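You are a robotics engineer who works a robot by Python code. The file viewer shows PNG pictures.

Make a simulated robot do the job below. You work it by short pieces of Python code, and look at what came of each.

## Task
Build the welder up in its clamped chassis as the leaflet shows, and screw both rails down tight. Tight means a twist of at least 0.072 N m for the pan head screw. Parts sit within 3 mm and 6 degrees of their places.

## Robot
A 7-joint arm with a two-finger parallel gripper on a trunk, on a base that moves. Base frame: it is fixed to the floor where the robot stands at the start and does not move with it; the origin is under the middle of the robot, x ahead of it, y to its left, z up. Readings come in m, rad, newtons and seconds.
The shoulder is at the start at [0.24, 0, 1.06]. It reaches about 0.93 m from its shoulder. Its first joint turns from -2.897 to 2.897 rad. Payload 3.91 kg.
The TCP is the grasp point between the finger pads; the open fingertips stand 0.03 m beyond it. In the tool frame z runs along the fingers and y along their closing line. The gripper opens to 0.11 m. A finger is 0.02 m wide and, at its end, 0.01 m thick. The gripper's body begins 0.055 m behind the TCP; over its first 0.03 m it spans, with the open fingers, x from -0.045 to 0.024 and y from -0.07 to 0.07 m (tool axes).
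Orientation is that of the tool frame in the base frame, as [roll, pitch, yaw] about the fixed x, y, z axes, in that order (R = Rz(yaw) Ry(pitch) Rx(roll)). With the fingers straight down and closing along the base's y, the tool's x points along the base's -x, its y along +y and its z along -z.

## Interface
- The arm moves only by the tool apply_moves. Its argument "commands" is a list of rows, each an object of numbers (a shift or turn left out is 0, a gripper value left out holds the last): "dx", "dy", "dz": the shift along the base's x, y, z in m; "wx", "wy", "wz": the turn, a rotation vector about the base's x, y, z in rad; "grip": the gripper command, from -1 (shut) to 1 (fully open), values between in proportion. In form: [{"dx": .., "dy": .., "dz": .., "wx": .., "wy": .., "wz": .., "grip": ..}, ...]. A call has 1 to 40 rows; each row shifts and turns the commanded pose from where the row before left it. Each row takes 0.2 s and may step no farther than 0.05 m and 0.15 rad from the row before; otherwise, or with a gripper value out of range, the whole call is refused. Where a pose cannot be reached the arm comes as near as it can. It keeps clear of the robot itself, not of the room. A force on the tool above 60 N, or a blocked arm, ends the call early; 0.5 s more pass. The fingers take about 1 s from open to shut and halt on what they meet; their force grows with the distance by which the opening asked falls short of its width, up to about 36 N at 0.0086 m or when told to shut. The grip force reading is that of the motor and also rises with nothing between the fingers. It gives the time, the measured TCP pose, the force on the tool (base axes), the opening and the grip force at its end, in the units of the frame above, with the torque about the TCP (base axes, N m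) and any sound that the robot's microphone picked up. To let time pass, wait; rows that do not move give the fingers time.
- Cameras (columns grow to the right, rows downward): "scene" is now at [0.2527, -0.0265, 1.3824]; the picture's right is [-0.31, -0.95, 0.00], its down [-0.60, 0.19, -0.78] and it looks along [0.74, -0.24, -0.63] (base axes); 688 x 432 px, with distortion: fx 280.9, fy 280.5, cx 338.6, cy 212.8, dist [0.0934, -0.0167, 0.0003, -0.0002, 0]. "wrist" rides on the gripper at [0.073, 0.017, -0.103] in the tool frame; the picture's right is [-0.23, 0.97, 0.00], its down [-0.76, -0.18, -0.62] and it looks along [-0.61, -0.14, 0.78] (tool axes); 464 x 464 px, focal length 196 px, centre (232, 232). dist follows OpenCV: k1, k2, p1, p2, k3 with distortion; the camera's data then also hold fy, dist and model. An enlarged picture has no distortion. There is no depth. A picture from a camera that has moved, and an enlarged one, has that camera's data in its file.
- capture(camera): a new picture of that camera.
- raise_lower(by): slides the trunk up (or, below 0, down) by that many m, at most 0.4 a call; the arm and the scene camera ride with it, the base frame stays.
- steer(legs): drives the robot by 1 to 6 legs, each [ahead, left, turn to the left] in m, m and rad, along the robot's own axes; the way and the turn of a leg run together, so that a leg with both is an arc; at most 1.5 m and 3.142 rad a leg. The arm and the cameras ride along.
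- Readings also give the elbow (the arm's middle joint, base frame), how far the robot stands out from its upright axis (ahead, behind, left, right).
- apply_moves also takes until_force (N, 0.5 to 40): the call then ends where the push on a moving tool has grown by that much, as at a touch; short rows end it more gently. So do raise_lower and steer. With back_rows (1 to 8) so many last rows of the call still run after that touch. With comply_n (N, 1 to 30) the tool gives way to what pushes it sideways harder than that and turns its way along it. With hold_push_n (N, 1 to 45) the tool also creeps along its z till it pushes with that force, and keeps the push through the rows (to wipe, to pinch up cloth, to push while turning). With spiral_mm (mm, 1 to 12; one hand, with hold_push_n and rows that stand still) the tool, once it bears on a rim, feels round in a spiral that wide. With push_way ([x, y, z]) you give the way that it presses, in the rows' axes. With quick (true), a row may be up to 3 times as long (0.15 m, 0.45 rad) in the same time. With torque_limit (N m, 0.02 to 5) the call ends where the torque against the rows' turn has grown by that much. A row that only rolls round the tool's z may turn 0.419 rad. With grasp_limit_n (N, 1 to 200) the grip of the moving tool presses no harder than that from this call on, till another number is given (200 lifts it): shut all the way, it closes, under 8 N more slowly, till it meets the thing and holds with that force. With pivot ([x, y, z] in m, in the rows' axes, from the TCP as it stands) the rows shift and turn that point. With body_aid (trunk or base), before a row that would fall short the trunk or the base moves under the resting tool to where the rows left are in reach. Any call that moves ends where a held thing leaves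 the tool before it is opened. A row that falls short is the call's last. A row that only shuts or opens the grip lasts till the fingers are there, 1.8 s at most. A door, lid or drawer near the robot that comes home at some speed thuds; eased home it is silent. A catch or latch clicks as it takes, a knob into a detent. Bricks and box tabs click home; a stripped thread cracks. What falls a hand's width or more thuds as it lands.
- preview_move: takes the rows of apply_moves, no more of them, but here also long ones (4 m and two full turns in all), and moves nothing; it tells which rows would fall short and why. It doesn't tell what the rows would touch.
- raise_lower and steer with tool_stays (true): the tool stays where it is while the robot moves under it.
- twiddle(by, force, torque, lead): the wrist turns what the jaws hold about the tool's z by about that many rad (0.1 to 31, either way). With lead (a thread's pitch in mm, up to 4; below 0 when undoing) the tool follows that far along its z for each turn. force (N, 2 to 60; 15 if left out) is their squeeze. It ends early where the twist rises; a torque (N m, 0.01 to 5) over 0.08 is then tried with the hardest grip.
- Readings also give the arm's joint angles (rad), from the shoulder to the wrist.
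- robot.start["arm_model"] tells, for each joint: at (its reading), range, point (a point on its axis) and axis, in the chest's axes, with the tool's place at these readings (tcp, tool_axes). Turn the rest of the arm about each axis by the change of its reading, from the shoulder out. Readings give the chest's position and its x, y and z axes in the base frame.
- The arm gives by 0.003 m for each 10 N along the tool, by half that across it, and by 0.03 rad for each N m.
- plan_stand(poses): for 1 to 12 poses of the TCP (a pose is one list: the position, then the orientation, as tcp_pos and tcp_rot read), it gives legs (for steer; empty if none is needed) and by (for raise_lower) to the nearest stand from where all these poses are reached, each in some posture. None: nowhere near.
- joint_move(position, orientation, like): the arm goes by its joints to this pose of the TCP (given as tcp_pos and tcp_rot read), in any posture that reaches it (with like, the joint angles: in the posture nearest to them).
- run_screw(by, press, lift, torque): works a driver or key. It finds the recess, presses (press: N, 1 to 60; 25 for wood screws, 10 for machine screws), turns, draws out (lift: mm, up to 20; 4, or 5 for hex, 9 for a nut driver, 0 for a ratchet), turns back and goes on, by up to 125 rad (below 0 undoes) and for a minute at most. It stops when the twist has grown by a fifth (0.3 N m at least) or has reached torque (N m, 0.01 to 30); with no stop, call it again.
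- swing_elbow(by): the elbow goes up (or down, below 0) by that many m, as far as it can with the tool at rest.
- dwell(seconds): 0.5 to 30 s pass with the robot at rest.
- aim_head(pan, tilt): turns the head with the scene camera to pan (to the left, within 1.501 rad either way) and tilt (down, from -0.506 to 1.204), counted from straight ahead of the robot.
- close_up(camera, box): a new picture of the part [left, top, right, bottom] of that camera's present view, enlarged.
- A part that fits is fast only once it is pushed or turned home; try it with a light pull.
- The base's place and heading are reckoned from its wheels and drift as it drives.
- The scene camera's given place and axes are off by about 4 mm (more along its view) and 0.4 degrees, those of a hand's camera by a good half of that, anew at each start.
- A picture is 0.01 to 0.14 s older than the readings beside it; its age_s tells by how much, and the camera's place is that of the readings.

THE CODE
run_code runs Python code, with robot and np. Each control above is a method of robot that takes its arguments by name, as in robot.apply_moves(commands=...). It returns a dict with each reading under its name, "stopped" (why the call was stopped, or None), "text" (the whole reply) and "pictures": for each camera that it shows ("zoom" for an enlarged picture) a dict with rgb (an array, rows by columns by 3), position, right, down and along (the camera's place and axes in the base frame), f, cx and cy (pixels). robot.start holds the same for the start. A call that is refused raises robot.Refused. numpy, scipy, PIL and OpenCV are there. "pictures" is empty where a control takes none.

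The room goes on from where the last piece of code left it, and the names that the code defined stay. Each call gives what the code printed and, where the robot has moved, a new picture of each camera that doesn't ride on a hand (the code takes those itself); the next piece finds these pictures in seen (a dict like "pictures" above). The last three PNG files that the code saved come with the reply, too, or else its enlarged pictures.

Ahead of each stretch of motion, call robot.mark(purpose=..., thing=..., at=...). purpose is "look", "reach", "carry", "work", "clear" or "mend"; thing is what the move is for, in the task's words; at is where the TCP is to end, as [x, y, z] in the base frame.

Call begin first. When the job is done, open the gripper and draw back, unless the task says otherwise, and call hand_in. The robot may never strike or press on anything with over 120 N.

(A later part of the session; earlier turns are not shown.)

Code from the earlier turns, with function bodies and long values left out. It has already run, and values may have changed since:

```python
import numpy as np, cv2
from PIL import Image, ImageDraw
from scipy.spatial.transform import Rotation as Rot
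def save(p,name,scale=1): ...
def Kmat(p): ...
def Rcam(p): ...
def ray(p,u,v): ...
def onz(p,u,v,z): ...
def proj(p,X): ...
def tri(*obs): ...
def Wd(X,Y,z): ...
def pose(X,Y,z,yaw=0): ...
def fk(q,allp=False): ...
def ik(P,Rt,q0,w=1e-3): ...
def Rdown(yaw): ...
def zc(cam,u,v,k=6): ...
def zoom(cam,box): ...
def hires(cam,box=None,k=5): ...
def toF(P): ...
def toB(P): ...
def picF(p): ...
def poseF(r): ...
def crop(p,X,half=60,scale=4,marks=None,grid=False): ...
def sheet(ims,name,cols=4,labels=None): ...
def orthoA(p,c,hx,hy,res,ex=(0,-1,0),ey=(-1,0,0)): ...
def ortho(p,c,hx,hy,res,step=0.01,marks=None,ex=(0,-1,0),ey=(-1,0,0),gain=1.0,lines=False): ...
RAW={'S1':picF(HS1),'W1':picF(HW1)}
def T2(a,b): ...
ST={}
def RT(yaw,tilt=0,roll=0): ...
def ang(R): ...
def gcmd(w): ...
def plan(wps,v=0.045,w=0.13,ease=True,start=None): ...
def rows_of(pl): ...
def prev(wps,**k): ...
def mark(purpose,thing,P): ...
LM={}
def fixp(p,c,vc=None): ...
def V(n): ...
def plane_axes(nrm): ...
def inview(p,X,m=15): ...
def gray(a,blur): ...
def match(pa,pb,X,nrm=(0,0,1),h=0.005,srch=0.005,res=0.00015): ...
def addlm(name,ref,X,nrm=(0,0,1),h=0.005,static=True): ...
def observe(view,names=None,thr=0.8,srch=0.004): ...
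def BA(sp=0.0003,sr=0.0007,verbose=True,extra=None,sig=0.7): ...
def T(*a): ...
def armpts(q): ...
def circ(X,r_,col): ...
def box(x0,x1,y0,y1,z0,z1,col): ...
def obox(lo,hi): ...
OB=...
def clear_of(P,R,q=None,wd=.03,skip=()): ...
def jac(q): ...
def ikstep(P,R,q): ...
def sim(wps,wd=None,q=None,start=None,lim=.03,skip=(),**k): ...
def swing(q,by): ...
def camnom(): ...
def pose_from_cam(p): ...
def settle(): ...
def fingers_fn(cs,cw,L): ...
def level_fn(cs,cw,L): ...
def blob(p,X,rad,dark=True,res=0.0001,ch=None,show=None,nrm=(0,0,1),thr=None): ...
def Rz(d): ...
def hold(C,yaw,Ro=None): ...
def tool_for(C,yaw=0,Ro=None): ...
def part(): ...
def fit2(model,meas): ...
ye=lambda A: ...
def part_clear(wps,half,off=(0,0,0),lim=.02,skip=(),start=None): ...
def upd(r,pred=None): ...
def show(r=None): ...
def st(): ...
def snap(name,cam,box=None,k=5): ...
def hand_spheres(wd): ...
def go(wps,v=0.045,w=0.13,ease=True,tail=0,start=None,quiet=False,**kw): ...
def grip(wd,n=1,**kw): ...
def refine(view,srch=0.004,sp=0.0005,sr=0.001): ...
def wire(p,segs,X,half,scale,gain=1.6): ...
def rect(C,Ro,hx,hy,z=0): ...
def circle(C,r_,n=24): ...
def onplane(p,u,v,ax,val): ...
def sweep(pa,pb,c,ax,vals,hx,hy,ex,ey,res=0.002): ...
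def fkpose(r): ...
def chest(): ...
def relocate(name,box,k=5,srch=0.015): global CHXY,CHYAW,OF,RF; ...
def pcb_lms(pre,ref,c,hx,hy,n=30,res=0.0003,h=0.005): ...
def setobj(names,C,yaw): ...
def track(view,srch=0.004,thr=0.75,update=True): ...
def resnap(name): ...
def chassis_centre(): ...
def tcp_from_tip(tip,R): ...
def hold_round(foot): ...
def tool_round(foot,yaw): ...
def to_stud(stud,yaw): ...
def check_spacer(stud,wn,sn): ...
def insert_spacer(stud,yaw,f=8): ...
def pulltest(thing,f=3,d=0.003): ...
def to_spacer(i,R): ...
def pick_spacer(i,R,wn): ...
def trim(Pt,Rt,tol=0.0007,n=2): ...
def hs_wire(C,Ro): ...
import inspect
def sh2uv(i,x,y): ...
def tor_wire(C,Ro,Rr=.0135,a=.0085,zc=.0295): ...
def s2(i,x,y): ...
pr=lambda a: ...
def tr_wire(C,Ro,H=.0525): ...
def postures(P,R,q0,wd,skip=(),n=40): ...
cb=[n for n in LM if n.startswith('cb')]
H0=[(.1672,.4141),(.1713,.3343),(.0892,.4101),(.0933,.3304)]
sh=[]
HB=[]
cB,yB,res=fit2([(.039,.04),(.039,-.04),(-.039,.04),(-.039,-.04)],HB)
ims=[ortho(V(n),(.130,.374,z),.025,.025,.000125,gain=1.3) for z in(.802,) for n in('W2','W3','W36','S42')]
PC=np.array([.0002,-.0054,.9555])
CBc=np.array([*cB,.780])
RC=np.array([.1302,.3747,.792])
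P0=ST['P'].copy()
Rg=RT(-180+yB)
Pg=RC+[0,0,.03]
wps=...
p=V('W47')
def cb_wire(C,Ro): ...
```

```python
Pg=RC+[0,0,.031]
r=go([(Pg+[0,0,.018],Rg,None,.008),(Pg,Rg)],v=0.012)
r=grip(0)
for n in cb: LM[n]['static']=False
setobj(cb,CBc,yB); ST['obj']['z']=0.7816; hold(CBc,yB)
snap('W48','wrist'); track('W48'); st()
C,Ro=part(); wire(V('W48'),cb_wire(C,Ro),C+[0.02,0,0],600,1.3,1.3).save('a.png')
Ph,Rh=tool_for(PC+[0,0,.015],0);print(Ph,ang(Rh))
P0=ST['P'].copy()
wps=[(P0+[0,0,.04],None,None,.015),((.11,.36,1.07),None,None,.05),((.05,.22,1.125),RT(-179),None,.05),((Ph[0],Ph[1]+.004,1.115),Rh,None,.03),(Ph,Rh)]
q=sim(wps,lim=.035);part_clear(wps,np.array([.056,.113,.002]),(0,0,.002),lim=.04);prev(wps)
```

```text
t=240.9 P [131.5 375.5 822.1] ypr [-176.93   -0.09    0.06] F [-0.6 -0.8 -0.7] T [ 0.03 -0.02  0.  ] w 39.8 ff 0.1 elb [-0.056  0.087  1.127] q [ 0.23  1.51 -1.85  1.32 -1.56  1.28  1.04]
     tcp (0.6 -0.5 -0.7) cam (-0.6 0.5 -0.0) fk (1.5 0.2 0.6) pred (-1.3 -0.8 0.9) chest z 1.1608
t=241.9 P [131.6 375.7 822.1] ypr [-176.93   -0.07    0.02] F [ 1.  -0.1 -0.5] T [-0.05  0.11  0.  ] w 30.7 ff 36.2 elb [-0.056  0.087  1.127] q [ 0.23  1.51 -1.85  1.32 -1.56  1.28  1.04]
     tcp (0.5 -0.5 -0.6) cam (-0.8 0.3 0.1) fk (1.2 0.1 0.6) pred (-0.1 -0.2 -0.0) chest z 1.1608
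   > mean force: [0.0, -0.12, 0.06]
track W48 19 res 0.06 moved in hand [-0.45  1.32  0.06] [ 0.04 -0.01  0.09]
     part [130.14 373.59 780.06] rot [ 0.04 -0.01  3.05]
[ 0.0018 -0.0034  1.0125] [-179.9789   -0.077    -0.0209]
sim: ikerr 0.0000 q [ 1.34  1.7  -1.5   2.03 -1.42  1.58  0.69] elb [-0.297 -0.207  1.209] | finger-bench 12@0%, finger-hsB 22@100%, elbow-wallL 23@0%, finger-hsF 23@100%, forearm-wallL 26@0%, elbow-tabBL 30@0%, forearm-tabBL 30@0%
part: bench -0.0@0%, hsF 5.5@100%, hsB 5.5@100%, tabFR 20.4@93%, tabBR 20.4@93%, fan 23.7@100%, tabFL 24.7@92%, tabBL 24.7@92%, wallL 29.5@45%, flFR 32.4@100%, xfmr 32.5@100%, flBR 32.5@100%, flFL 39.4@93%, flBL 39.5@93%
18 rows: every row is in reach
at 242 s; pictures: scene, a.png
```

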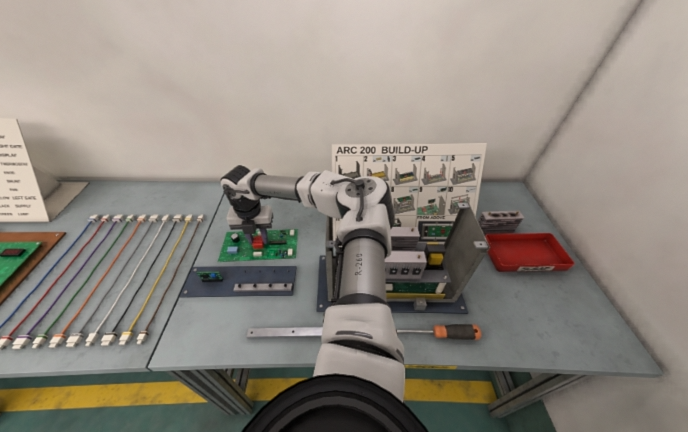

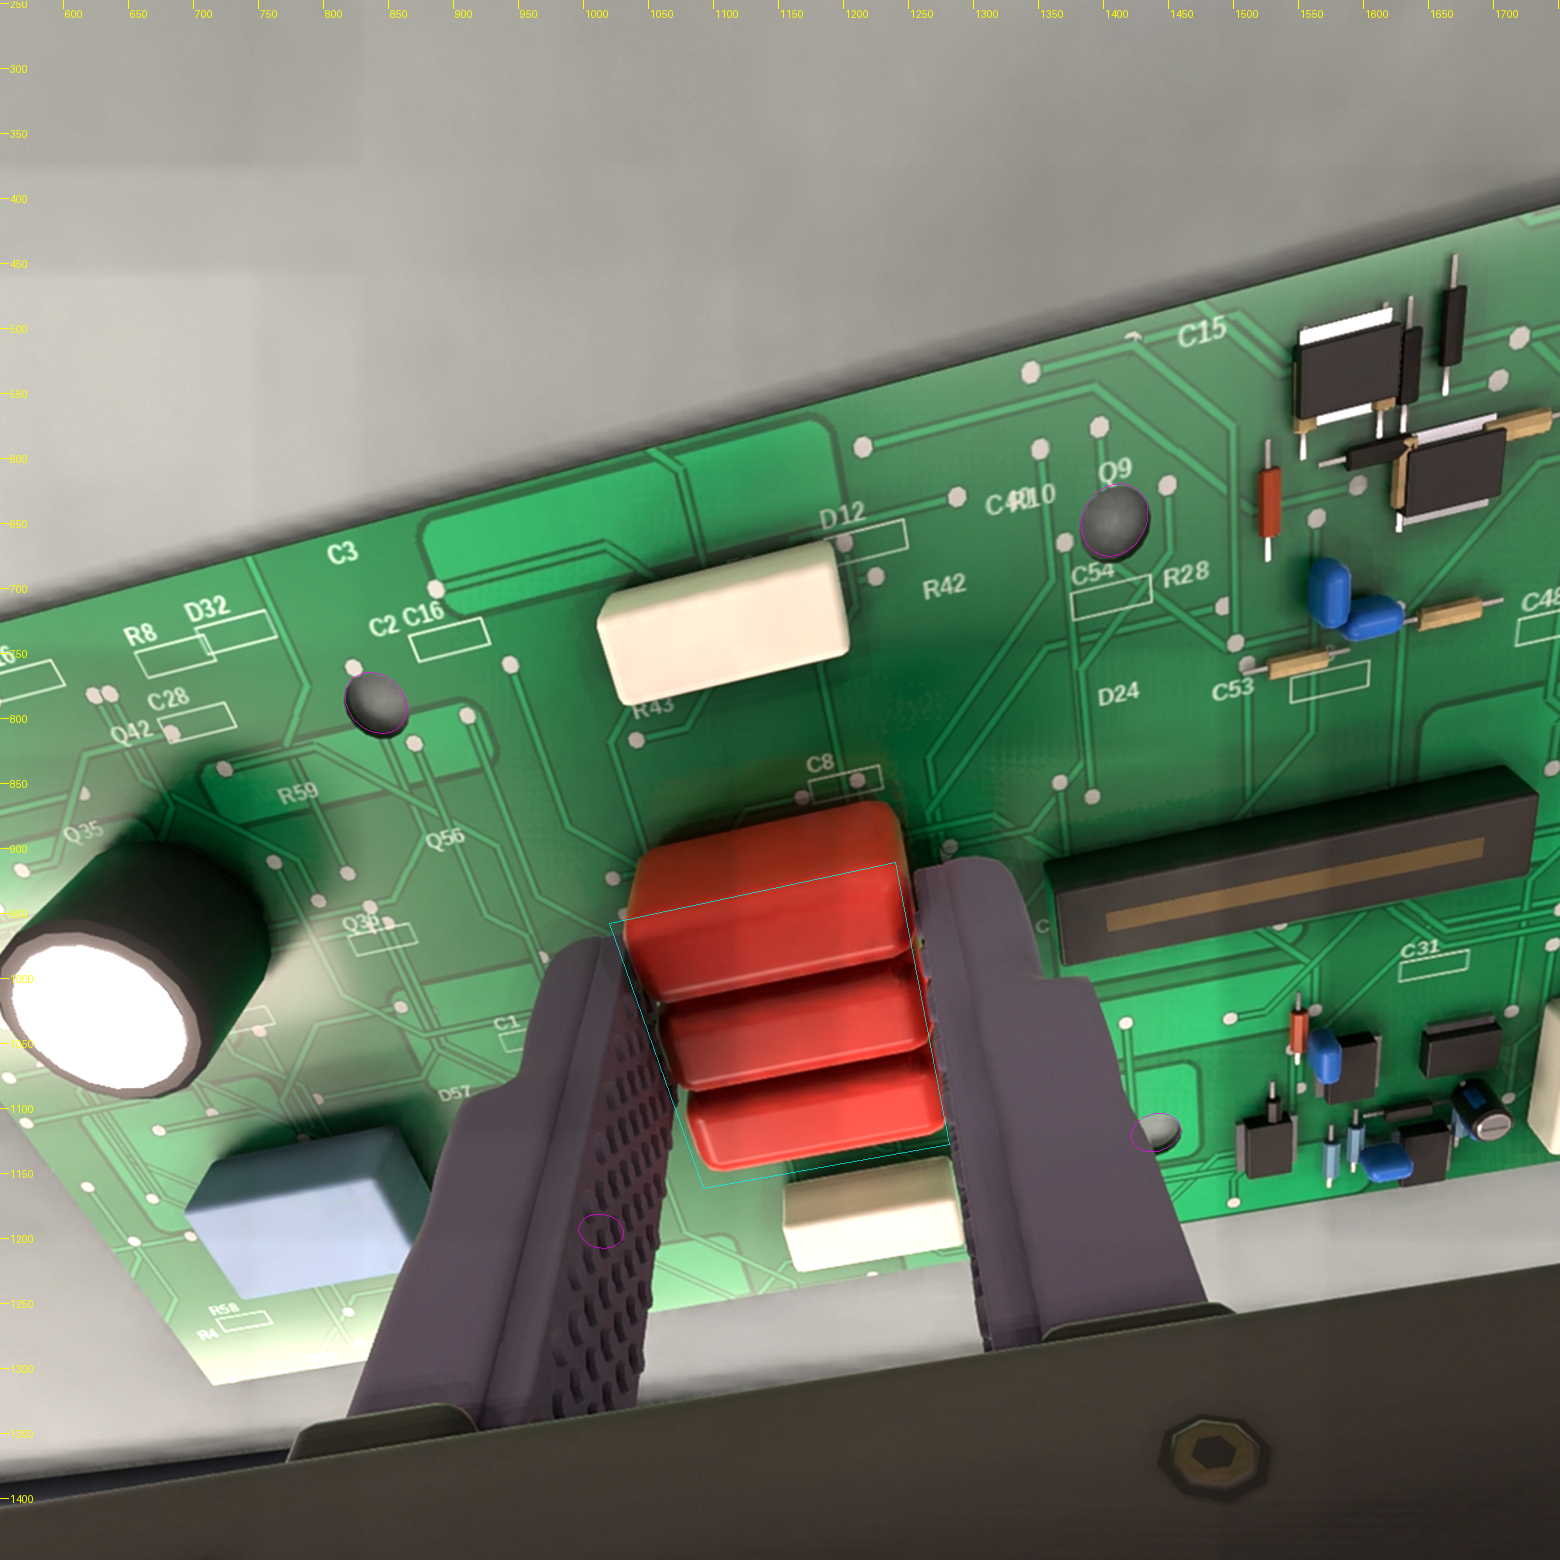

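```python
mark('carry','control board',tool_for(PC,0)[0])
ST['load']=1.0
wps=[(P0+[0,0,.04],None,None,.015),((.11,.37,1.08),None,None,.05),((.05,.22,1.135),RT(-179),None,.05),((Ph[0],Ph[1]+.004,1.12),Rh,None,.03),(Ph,Rh)]
r=go(wps,v=0.035,w=0.13,tail=1); st()
snap('W49','wrist'); refine('W49'); track('W49'); st()
C,Ro=part();PINS=[np.array([x,y,.9655]) for x,y in((.0392,.0347),(.0391,-.0452),(-.0389,.0343),(-.0387,-.0455))]
pk=[(circle(X,.0012),(255,255,0)) for X in PINS]
snap('S48','scene',[320,190,490,320])
sheet([wire(V('W49'),cb_wire(C,Ro)+pk,C+[0.02,0,0.0],480,1,1.3),wire(V('S48'),cb_wire(C,Ro)+pk,C+[0,0,0.0],240,2,1.5)],'a.png',cols=2)
```

```text
t=246.9 P [   2.4   -3.6 1014. ] ypr [179.9   -0.09  -0.04] F [ 0.1  0.  -2.3] T [ 0.01 -0.05 -0.01] w 30.7 ff 36.0 elb [-0.299 -0.204  1.203] q [ 1.34  1.68 -1.48  2.02 -1.43  1.6   0.69]
     tcp (1.2 0.3 0.2) cam (-0.1 -1.0 0.9) fk (1.3 -0.2 0.4) pred (-0.6 0.2 -1.5) chest z 1.1605
     part [  0.75  -5.59 972.03] rot [-0.01  0.01 -0.12]
scene [ 2.06 -2.67 -3.29 -5.54 -0.48 -1.26] +- [0.31 0.44 0.34 0.53 0.41 0.38]
wrist [ 0.83  0.95  2.83  1.89 -3.03 -3.26] +- [0.09 0.19 0.27 0.4  0.41 0.4 ]
W49 4 med 0.17 >3px: 0 [ 0.7   0.04 -0.01  0.06 -0.53 -0.  ]
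tool now [   3.    -3.5 1014. ] [179.9   -0.06  -0.03]
track W49 22 res 0.05 moved in hand [ 0.06 -0.01  0.03] [ 0.02 -0.01  0.  ]
     part [  1.53  -5.56 972.05] rot [ 0.01 -0.03 -0.12]
at 247 s; pictures: scene, a.png
```

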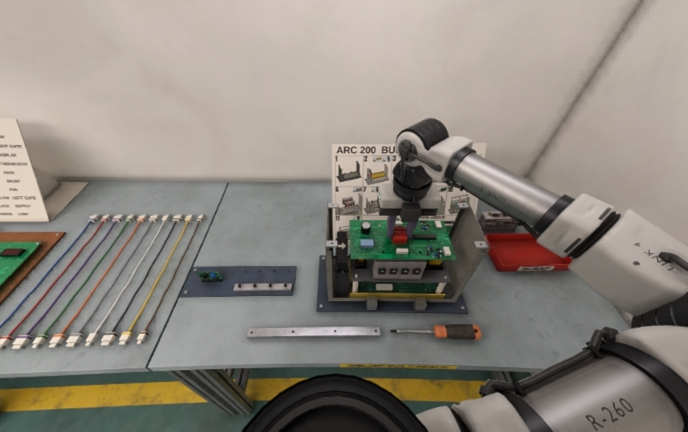

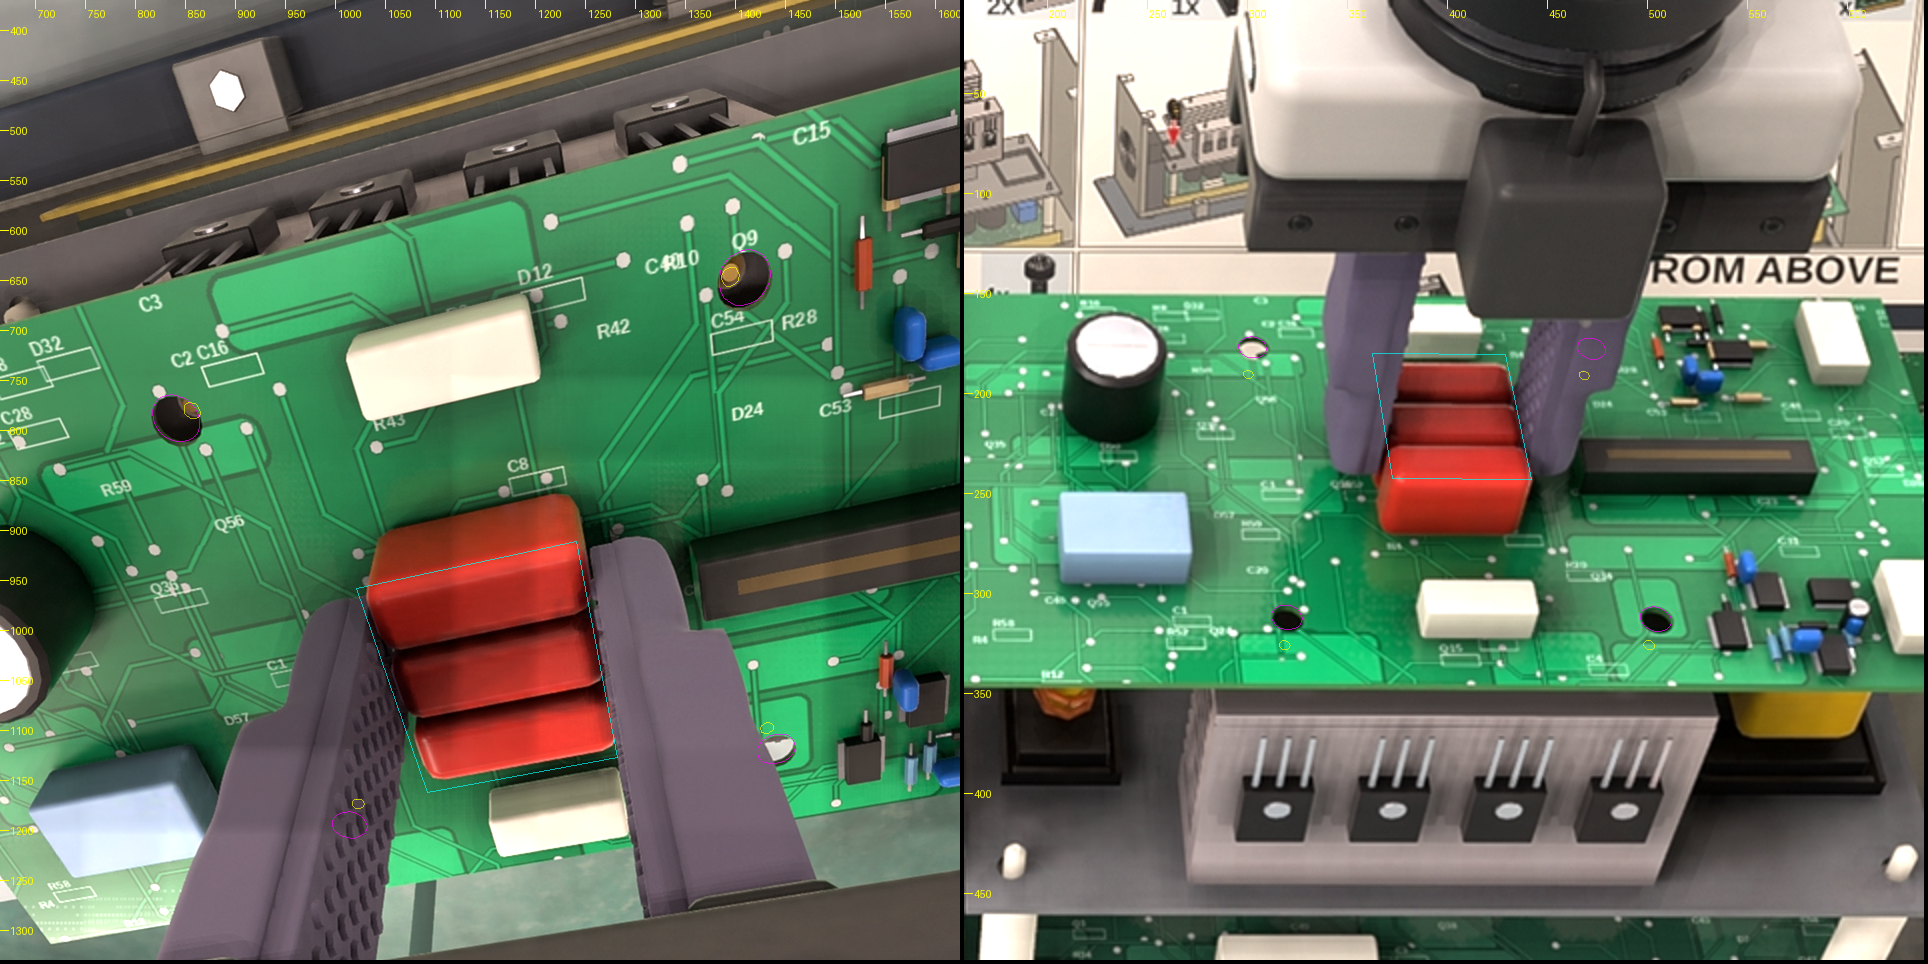

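```python
P1,R1=tool_for(PC+[0,0,.012],0);Pe,Re=tool_for(PC+[0,0,-.004],0)
r=go([(P1,R1,None,.001),(Pe,Re)],v=0.0025,ease=False,until_force=8); st()
snap('W50','wrist'); refine('W50'); track('W50'); st(); C,Ro=part()
snap('S49','scene',[320,190,490,320])
sheet([wire(V('W50'),cb_wire(C,Ro)+pk,C+[0.02,0,0.0],480,1,1.3),wire(V('S49'),cb_wire(C,Ro)+pk,C+[0,0,0.0],240,2,1.5)],'a.png',cols=2)
```

```text
t=249.4 P [ -0.3  -3.4 997.7] ypr [179.97   0.1   -0.01] F [ 1.  -0.3 -1.9] T [ 0.03 -0.09  0.04] w 30.7 ff 36.3 elb [-0.298 -0.211  1.195] q [ 1.34  1.67 -1.52  2.04 -1.46  1.58  0.7 ]
     tcp (1.8 -0.3 0.0) cam (-0.2 0.5 -0.5) fk (1.2 -0.0 0.5) pred - chest z 1.1604
   > stopped in row 9: the force on the tool changed by as much as was asked; the commanded pose now lies on the row's line, as far along as the tool got
     part [ -1.75  -5.39 955.7 ] rot [ 0.03 -0.18 -0.05]
scene [ 2.04 -2.68 -3.33 -5.55 -0.46 -1.23] +- [0.31 0.44 0.34 0.53 0.41 0.38]
wrist [ 0.83  0.95  2.8   1.91 -3.07 -3.24] +- [0.09 0.19 0.27 0.4  0.4  0.39]
W50 3 med 0.13 >3px: 0 [ 0.6   0.11 -0.14  0.03 -0.35  0.  ]
tool now [  0.3  -3.3 997.5] [179.97   0.12  -0.01]
track W50 20 res 0.04 moved in hand [ 0.04 -0.    0.  ] [-0.02 -0.02  0.  ]
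     part [ -1.09  -5.28 955.56] rot [ 0.01 -0.22 -0.04]
at 249 s; pictures: scene, a.png
```

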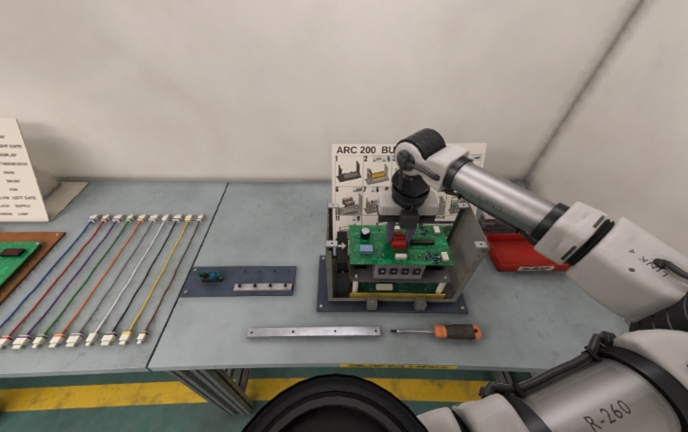

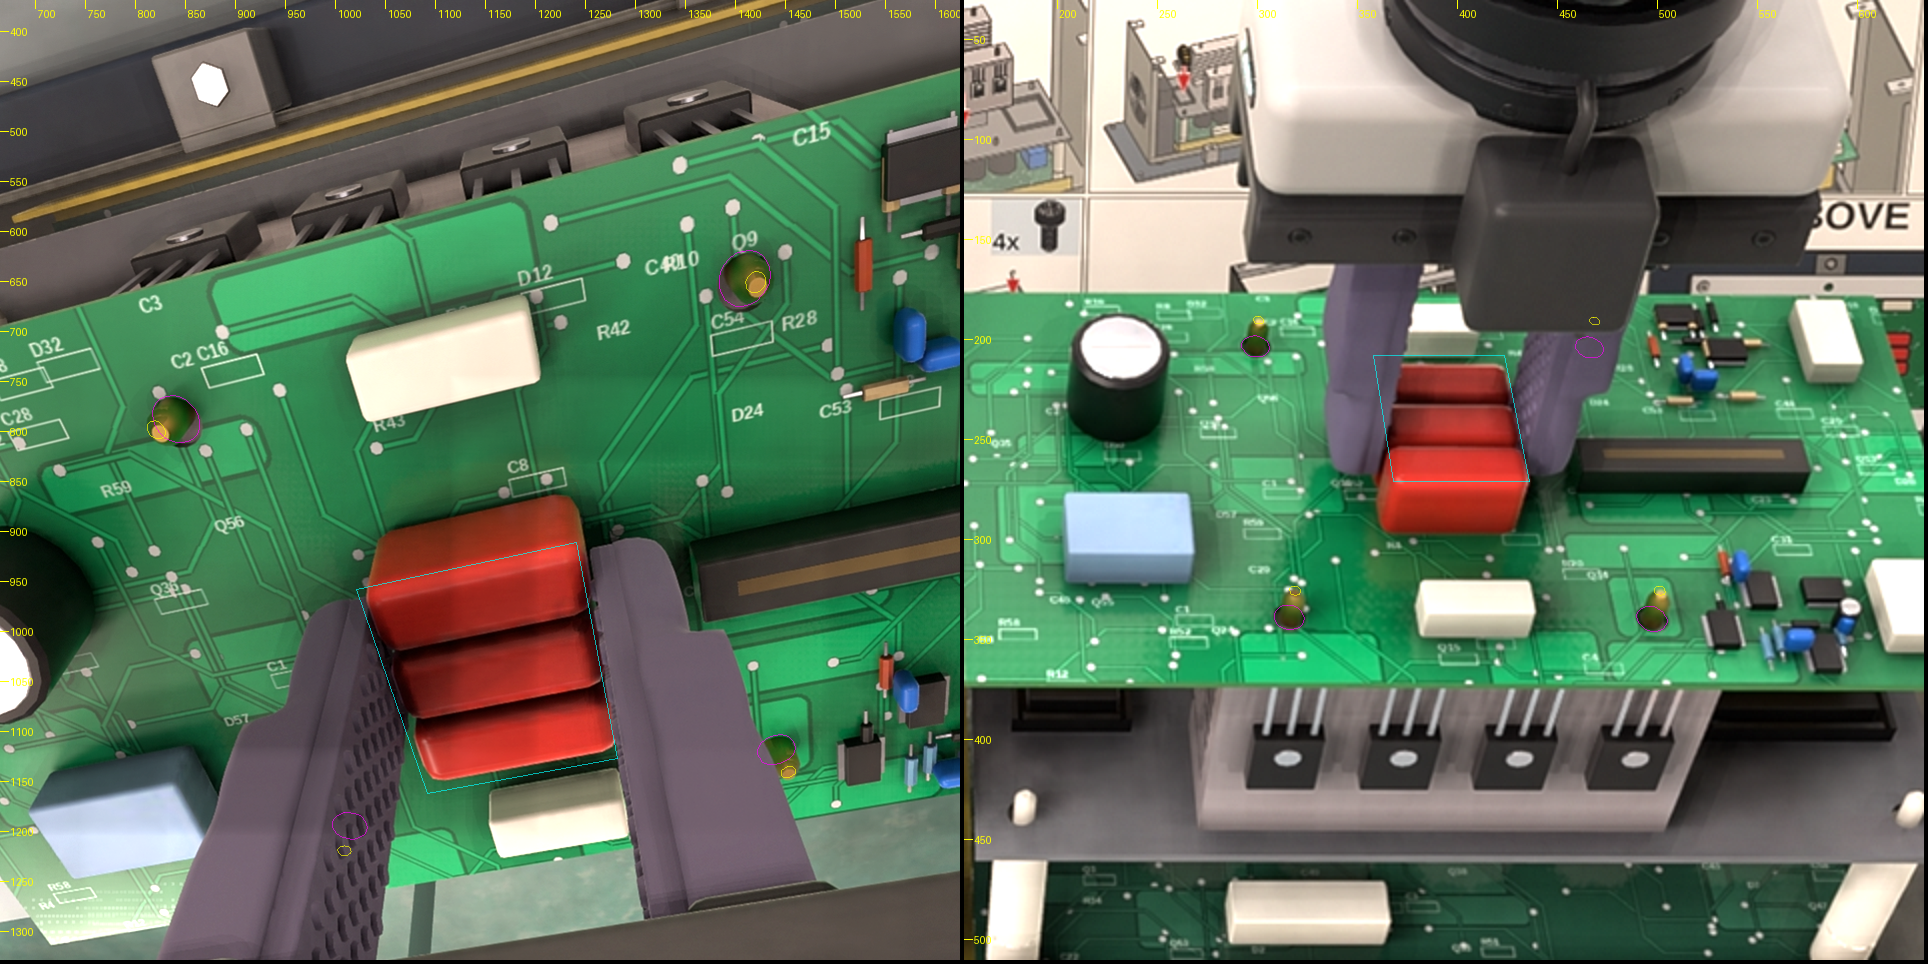

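```python
snap('S50','scene',[180,250,250,300],k=6)
Xt=np.array([0.0,0.495,0.805])
c=[]
for n in RAW:
    p=V(n)
    if inview(p,Xt,10):
        d=np.linalg.norm(Xt-p['position']); c.append((d/p['f']*1e3,n,np.round(p['position'],2)))
c.sort(key=lambda a:a[0])
print([(n,pos) for g,n,pos in c])
ims=[];lab=[]
for g,n,pos in c[:11]:
    p=V(n); h=int(48/g); q=dict(p); q['rgb']=np.clip(p['rgb']*1.6,0,255).astype(np.uint8); ims.append(crop(q,Xt,h,235/h,grid=50)); lab.append(n)
best=min([n for n in RAW if n[0]=='S' and inview(V(n),(.2,-.1,.9),100)],key=lambda n:np.linalg.norm(V(n)['position']-[.2,-.1,.9])/V(n)['f'])
ims.append(crop(V('S45'),(1095*RAW['S45']['rgb'].shape[1]/1700,295*RAW['S45']['rgb'].shape[1]/1700),78,3));lab.append('leaflet')
sheet(ims,'a.png',4,lab)
```

```text
[('W31', array([-0.06,  0.51,  0.96])), ('W16', array([0.05, 0.39, 0.98])), ('W30', array([-0.06,  0.52,  1.01])), ('W19', array([0.05, 0.35, 0.98])), ('W15', array([0.05, 0.39, 1.02])), ('W18', array([0.05, 0.35, 1.02])), ('W48', array([0.2 , 0.36, 0.92])), ('W47', array([0.2 , 0.36, 0.96])), ('W2', array([0.24, 0.46, 1.09])), ('S50', array([-0.4 ,  0.13,  1.48])), ('S19', array([-0.32,  0.02,  1.47])), ('S35', array([-0.29,  0.35,  1.47])), ('S42', array([-0.26,  0.13,  1.48])), ('S20', array([-0.32,  0.17,  1.47])), ('S1', array([-0.34,  0.  ,  1.38])), ('S45', array([-0.4 ,  0.13,  1.48])), ('S15', array([-0.32,  0.02,  1.47])), ('S2', array([-0.34,  0.  ,  1.47])), ('S3', array([-0.34,  0.  ,  1.48])), ('W35', array([ 0.02, -0.08,  1.08])), ('W1', array([-0.11,  0.02,  1.35])), ('S34', array([-0.32,  0.17,  1.47]))]
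at 249 s; pictures: a.png
```

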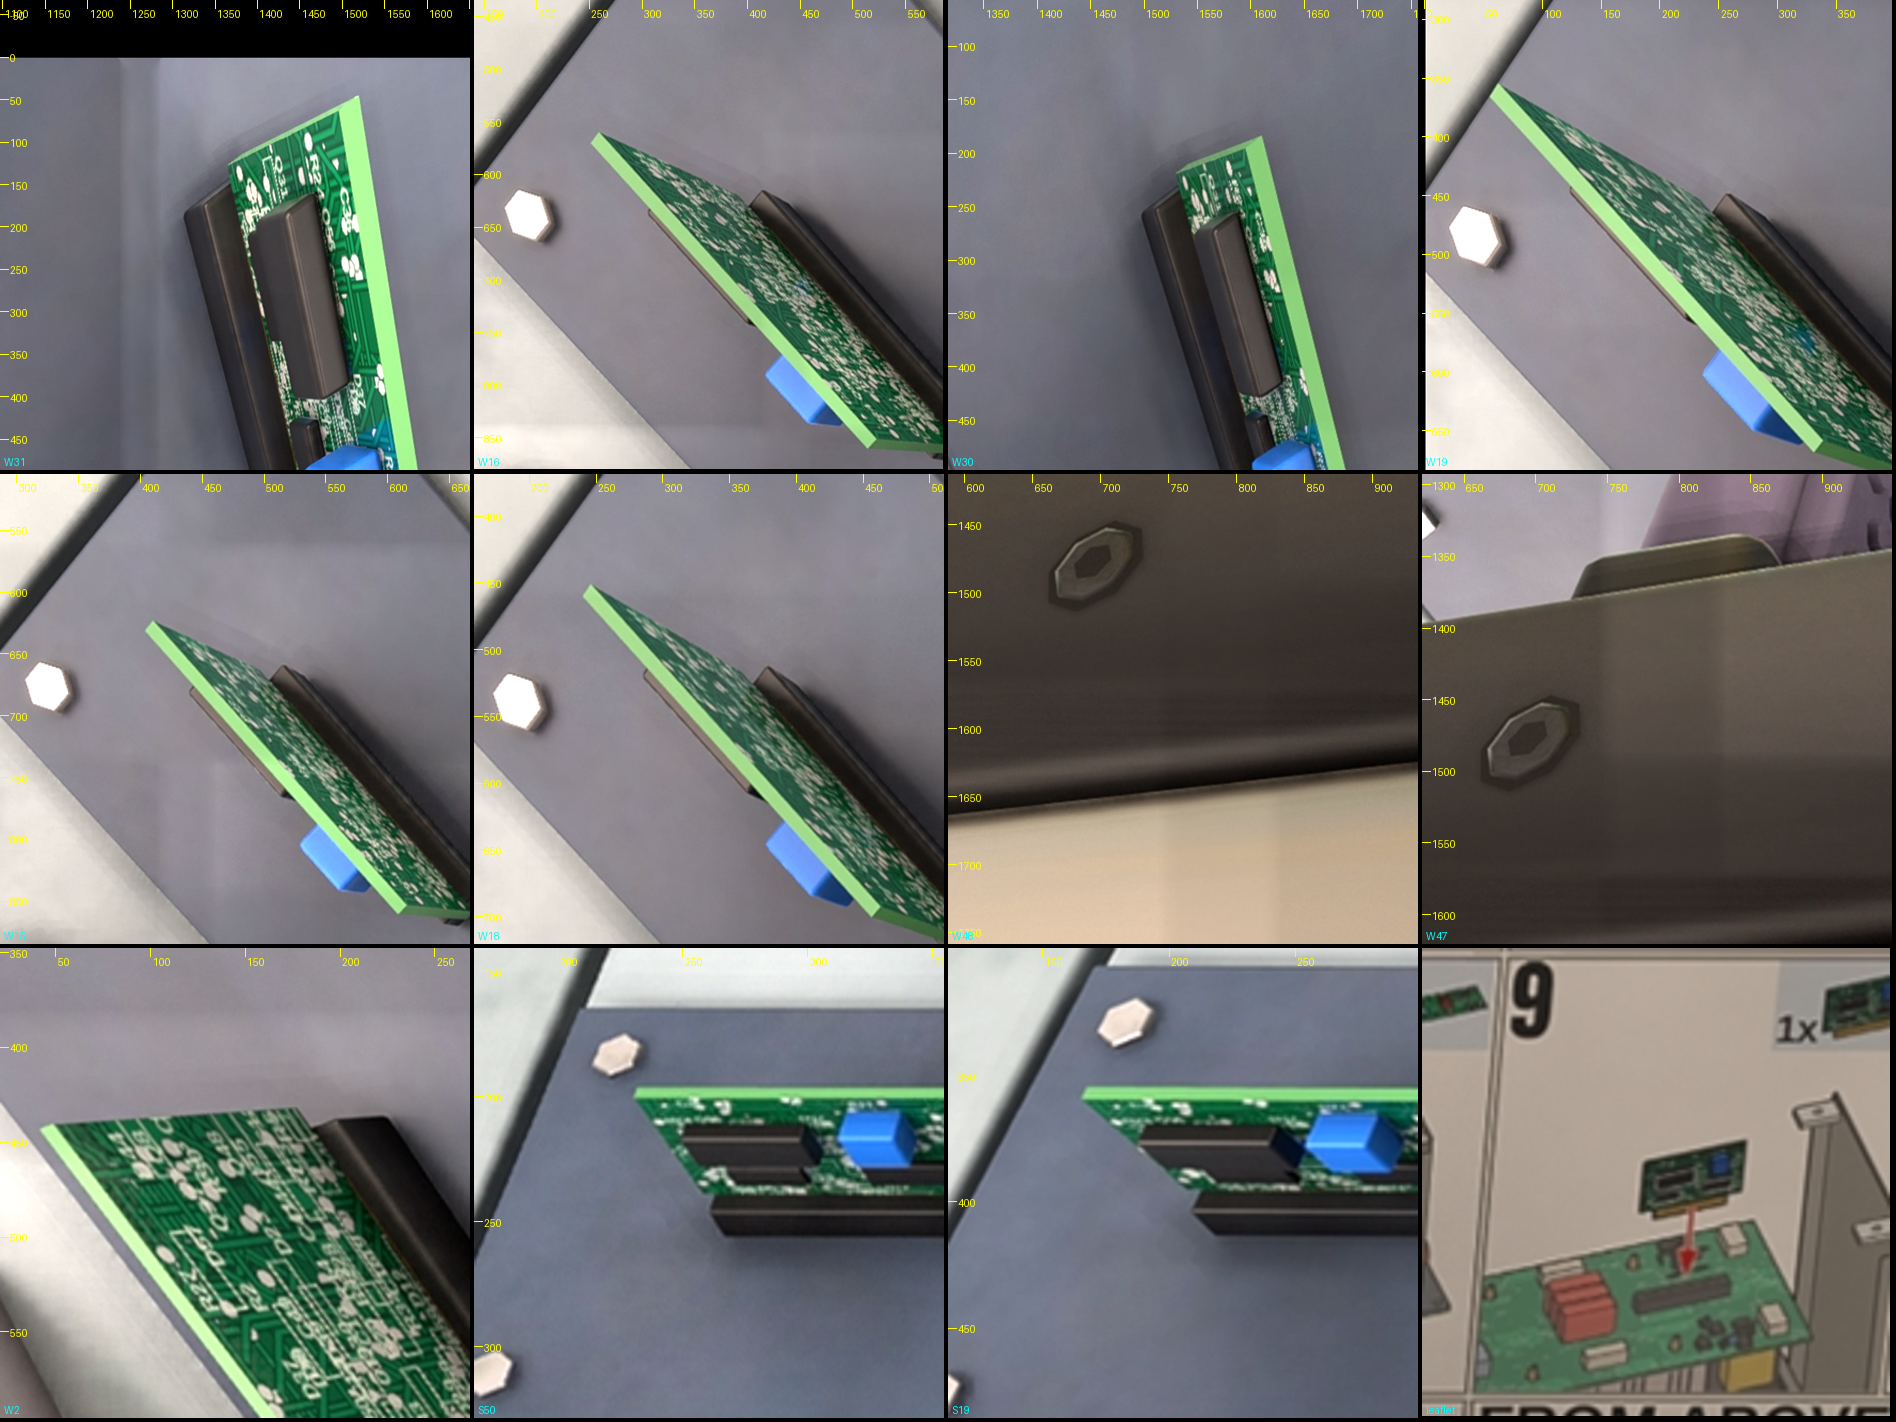

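```python
def s3(i,x,y):
    g,n,_=c[i];p=V(n);h=int(48/g);s=235/h;uv=proj(p,Xt);u0,v0=int(round(uv[0]))-h,int(round(uv[1]))-h
    return p,u0+(x-(i%4)*474)/s-.5,v0+(y-(i//4)*474)/s-.5
pr(tri(s3(0,358,95),s3(1,598,133),s3(2,1261,136),s3(4,153,621),s3(8,55,1124)))  # left top back
pr(tri(s3(0,339,109),s3(1,591,143),s3(2,1245,146),s3(4,145,631),s3(8,41,1131)))  # left top front
pr(tri(s3(1,876,438),s3(4,406,904),s3(5,879,907),s3(3,1822,441)))
pr(tri(s3(1,868,447),s3(4,398,913),s3(5,871,917),s3(3,1814,451)))
pr(tri(s3(0,228,163),s3(2,1176,172)))
pr(tri(s3(1,764,190),s3(4,284,665),s3(8,388,1116)))
```

```text
[  4.9 501.3 828.9] [0.0007, 0.0003, 0.0002, 0.0002, 0.0002]
[  2.9 501.3 828.9] [0.0007, 0.0001, 0.0002, 0.0002, 0.0003]
[  4.6 445.7 828.2] [0.0001, 0.0002, 0.0001, 0.0001]
[  2.8 445.6 828.2] [0.0001, 0.0001, 0.0001, 0.0]
[  1.9 502.2 802.9] [0.0003, 0.0003]
[  9.5 500.8 788.5] [0.0016, 0.0011, 0.0026]
at 249 s; pictures: none, as the robot has not moved
```

```python
ims=[ortho(V(n),(x,.4735,.808),.035,.028,.00011,ey=(0,0,-1),gain=1.7,step=.005) for n,x in(('S50',.0029),('S1',.0029),('W31',.0029),('W2',.0047),('S50',-.0015),('W31',-.0015))]
ims+=[ortho(V(n),(0,-.06,z),.035,.028,.00011,gain=1.7,step=.005) for n,z in(('W50',.965),('S49',.965))]
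ims+=[ortho(V('W31'),(0,.4735,.8286),.035,.028,.00011,gain=1.7,step=.005)]
sheet(ims,'a.png',3)
```

```text
at 249 s; pictures: a.png
```

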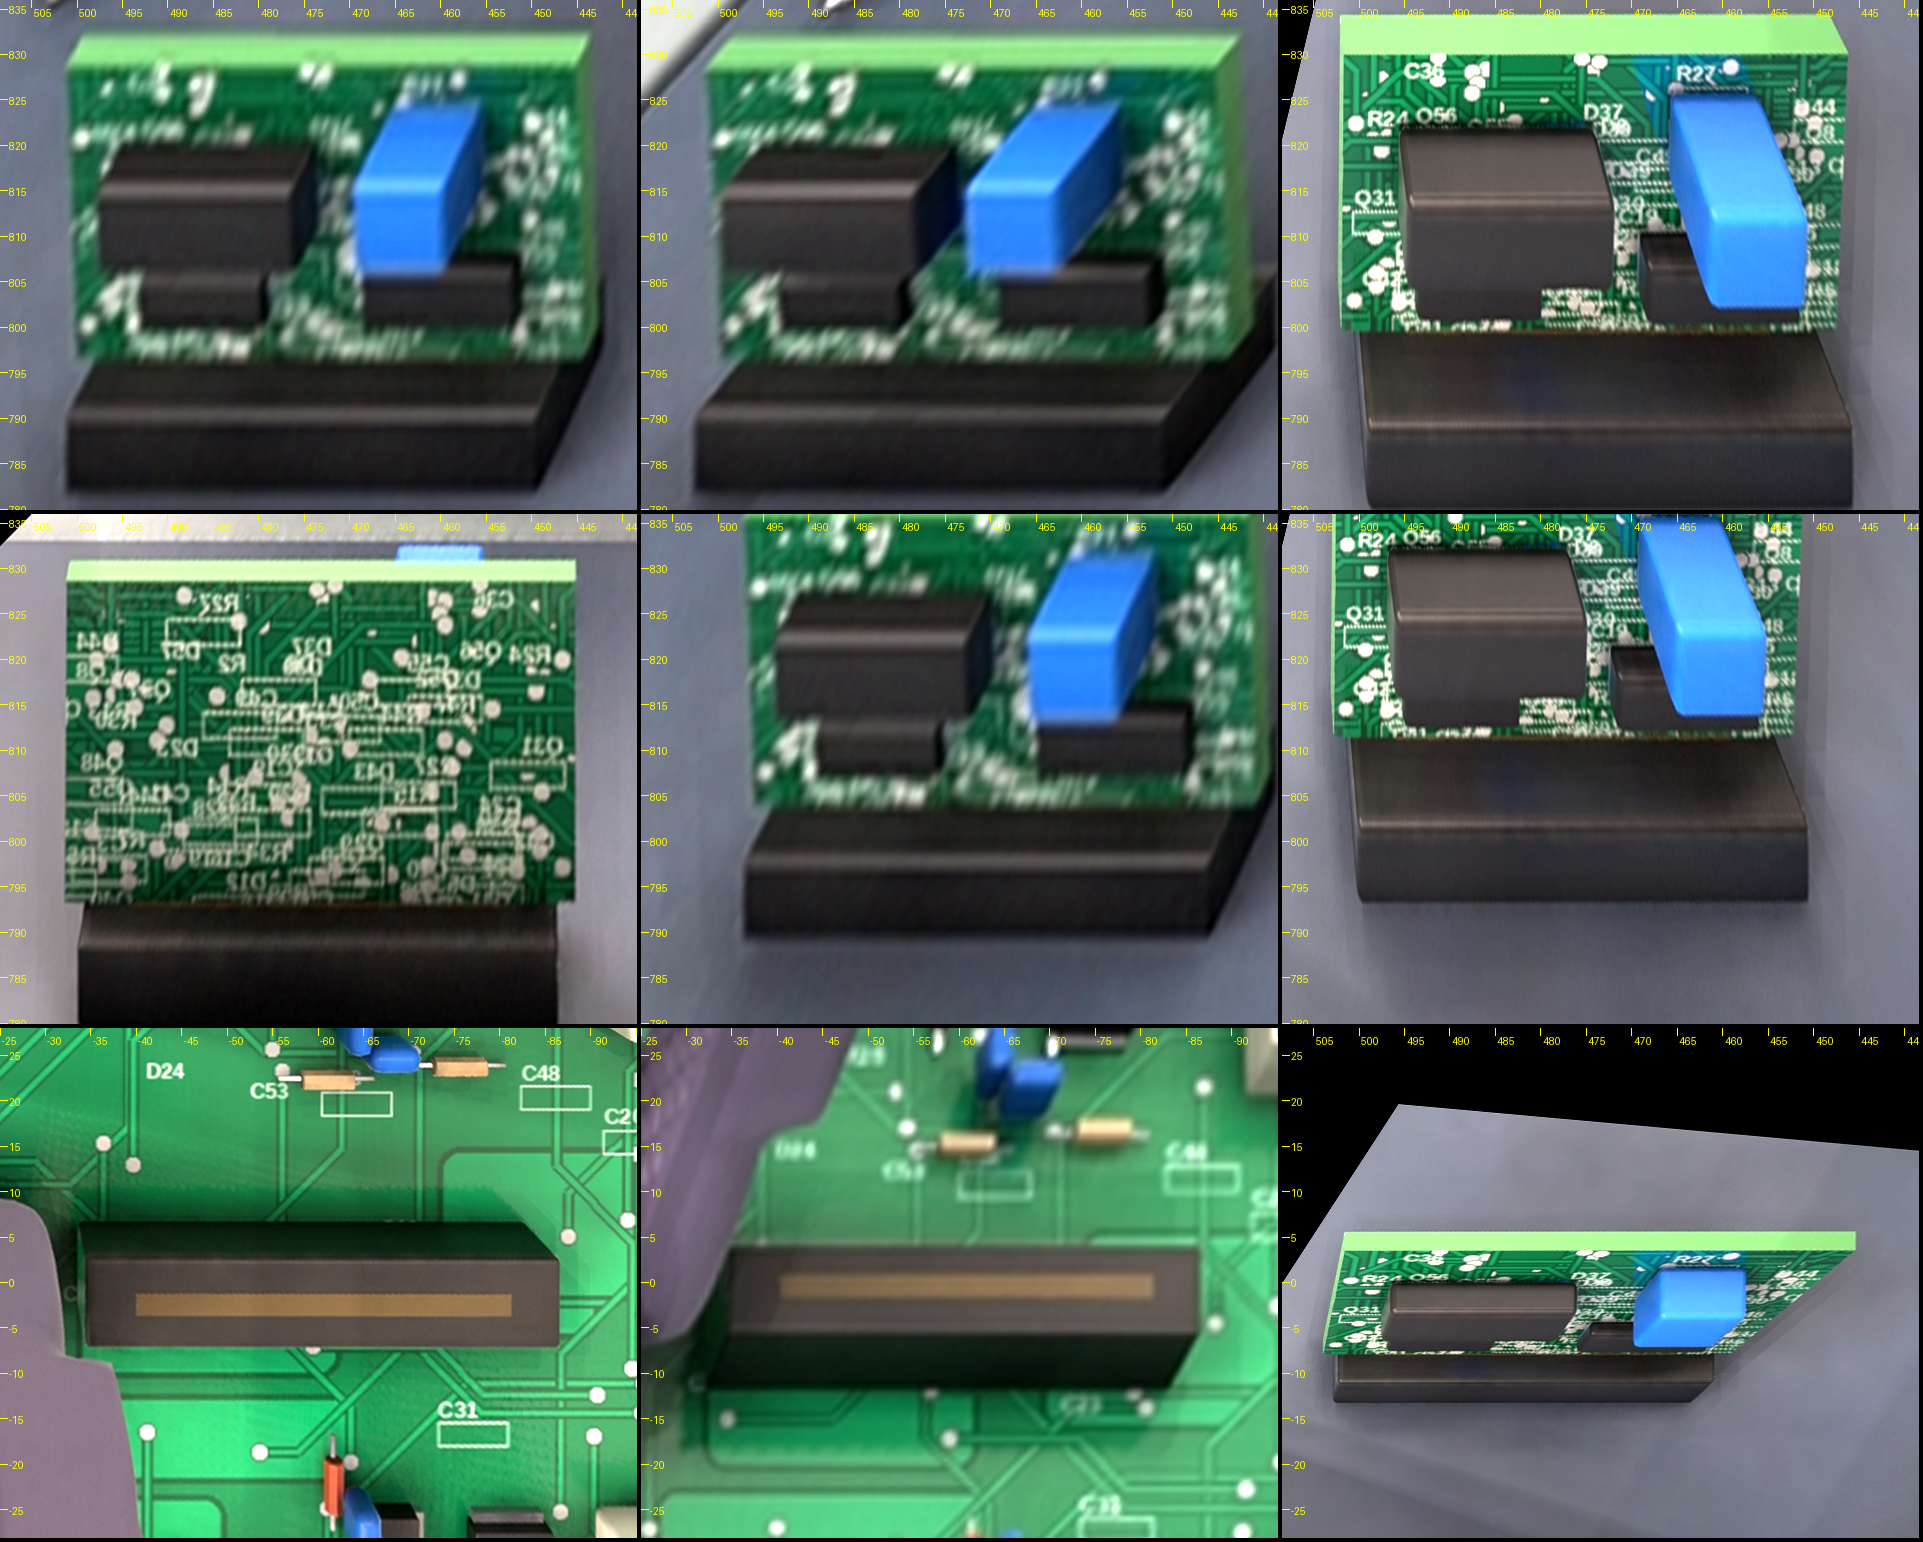

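```python
CBfin=part()
P0=ST['P'].copy()
OB['cboard']=obox((-.057,-.118,.9555),(.055,.107,.98))
Rg=RT(-90);Pg=np.array([.0016,.479,.8135+.03])
wps=[(P0+[0,0,.06],None,.04,.02),((.0,.05,1.11),RT(-170),.04,.04),((.0,.30,1.10),RT(-125),.022,.07),((Pg[0],Pg[1],.96),Rg,.022,.04),(Pg+[0,0,.03],Rg)]
q=sim(wps+[(Pg,Rg)],wd=.04,skip=('cboard',),lim=.04);prev(wps)
```

```text
sim: ikerr 0.0000 q [ 0.11  1.48 -1.77  1.6  -1.67  1.37 -0.06] elb [-0.053  0.129  1.122] | finger-hsF 12@0%, finger-hsB 13@0%, elbow-wallL 30@100%, finger-bench 33@100%, elbow-tabFL 34@100%
18 rows: every row is in reach
at 249 s; pictures: scene
```

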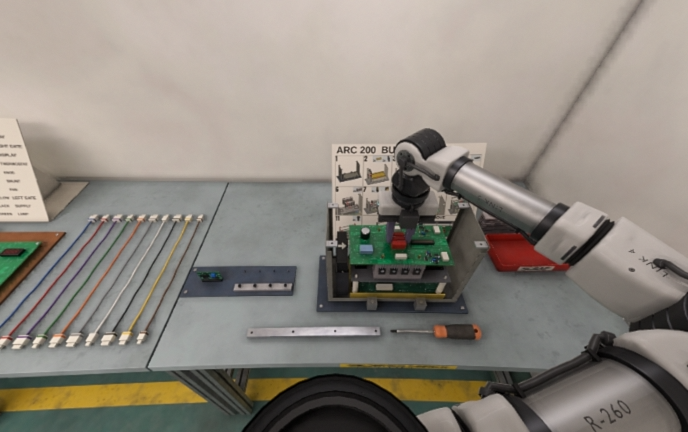

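```python
mark('clear','control board',P0+[0,0,.1])
ST['load']=0
grip(.038); ST['cmd']=None
mark('reach','daughter card',Pg)
wps[0]=(P0+[0,0,.06],None,.038,.02);wps[1]=((.0,.05,1.11),RT(-170),.038,.04)
wps[-1]=(Pg+[0,0,.04],Rg)
r=go(wps,v=.042)
sim([(Pg,Rg)],lim=.04)
snap('W51','wrist'); refine('W51'); p=V('W51')
def card_wire(C,Ro):  # C: middle of the top edge
    f=lambda a:C+np.array(a)@Ro.T
    return [(f([[x,-.028,0],[x,.028,0],[x,.028,-.034],[x,-.028,-.034],[x,-.028,0]]),(255,0,255)) for x in(-.001,.001)]+[(f([[x,.0205,-.034],[x,.0205,-.041],[x,-.0205,-.041],[x,-.0205,-.034]]),(0,255,255)) for x in(-.001,.001)]
CD=np.array([.0038,.4735,.8286]);RD=Rot.from_euler('y',2.2,degrees=True).as_matrix()
wire(p,card_wire(CD,RD),CD+[0,0,-.015],300,3,1.5).save('a.png')
```

```text
t=250.5 P [ -0.3  -3.6 997.6] ypr [179.93   0.06  -0.04] F [-0.6  0.1 -0.8] T [-0.03 -0.02 -0.02] w 37.7 ff 0.0 elb [-0.3   -0.207  1.198] q [ 1.35  1.67 -1.52  2.04 -1.46  1.58  0.7 ]
     tcp (1.0 -0.3 0.6) cam (-1.0 0.8 -0.3) fk (0.6 -0.4 0.6) pred (0.6 0.3 -0.1) chest z 1.1605
   > mean force: [0.51, -0.09, -0.13]
t=254.7 P [  2.2 481.7 883.5] ypr [-90.15  -0.4    0.22] F [-0.2  0.3 -0.3] T [-0.04  0.02 -0.02] w 21.8 ff 0.1 elb [-0.052  0.13   1.144] q [ 0.11  1.51 -1.72  1.61 -1.63  1.43 -0.05]
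     tcp (0.5 0.0 0.2) cam (0.9 0.2 -0.5) fk (0.5 -0.2 0.5) pred (-0.6 -2.7 0.0) chest z 1.1701
sim: ikerr 0.0000 q [ 0.11  1.46 -1.77  1.59 -1.69  1.38 -0.06] elb [-0.054  0.129  1.123] | elbow-wallL 30@100%, finger-bench 33@100%, elbow-tabFL 34@100%
scene [ 2.06 -2.7  -3.37 -5.59 -0.49 -1.22] +- [0.31 0.44 0.34 0.53 0.4  0.38]
wrist [ 0.84  0.95  2.81  1.92 -3.11 -3.25] +- [0.09 0.19 0.27 0.4  0.4  0.39]
W51 2 med 0.52 >3px: 0 [ 0.21 -0.45 -0.17 -0.2  -0.13 -0.38]
at 255 s; pictures: scene, a.png
```

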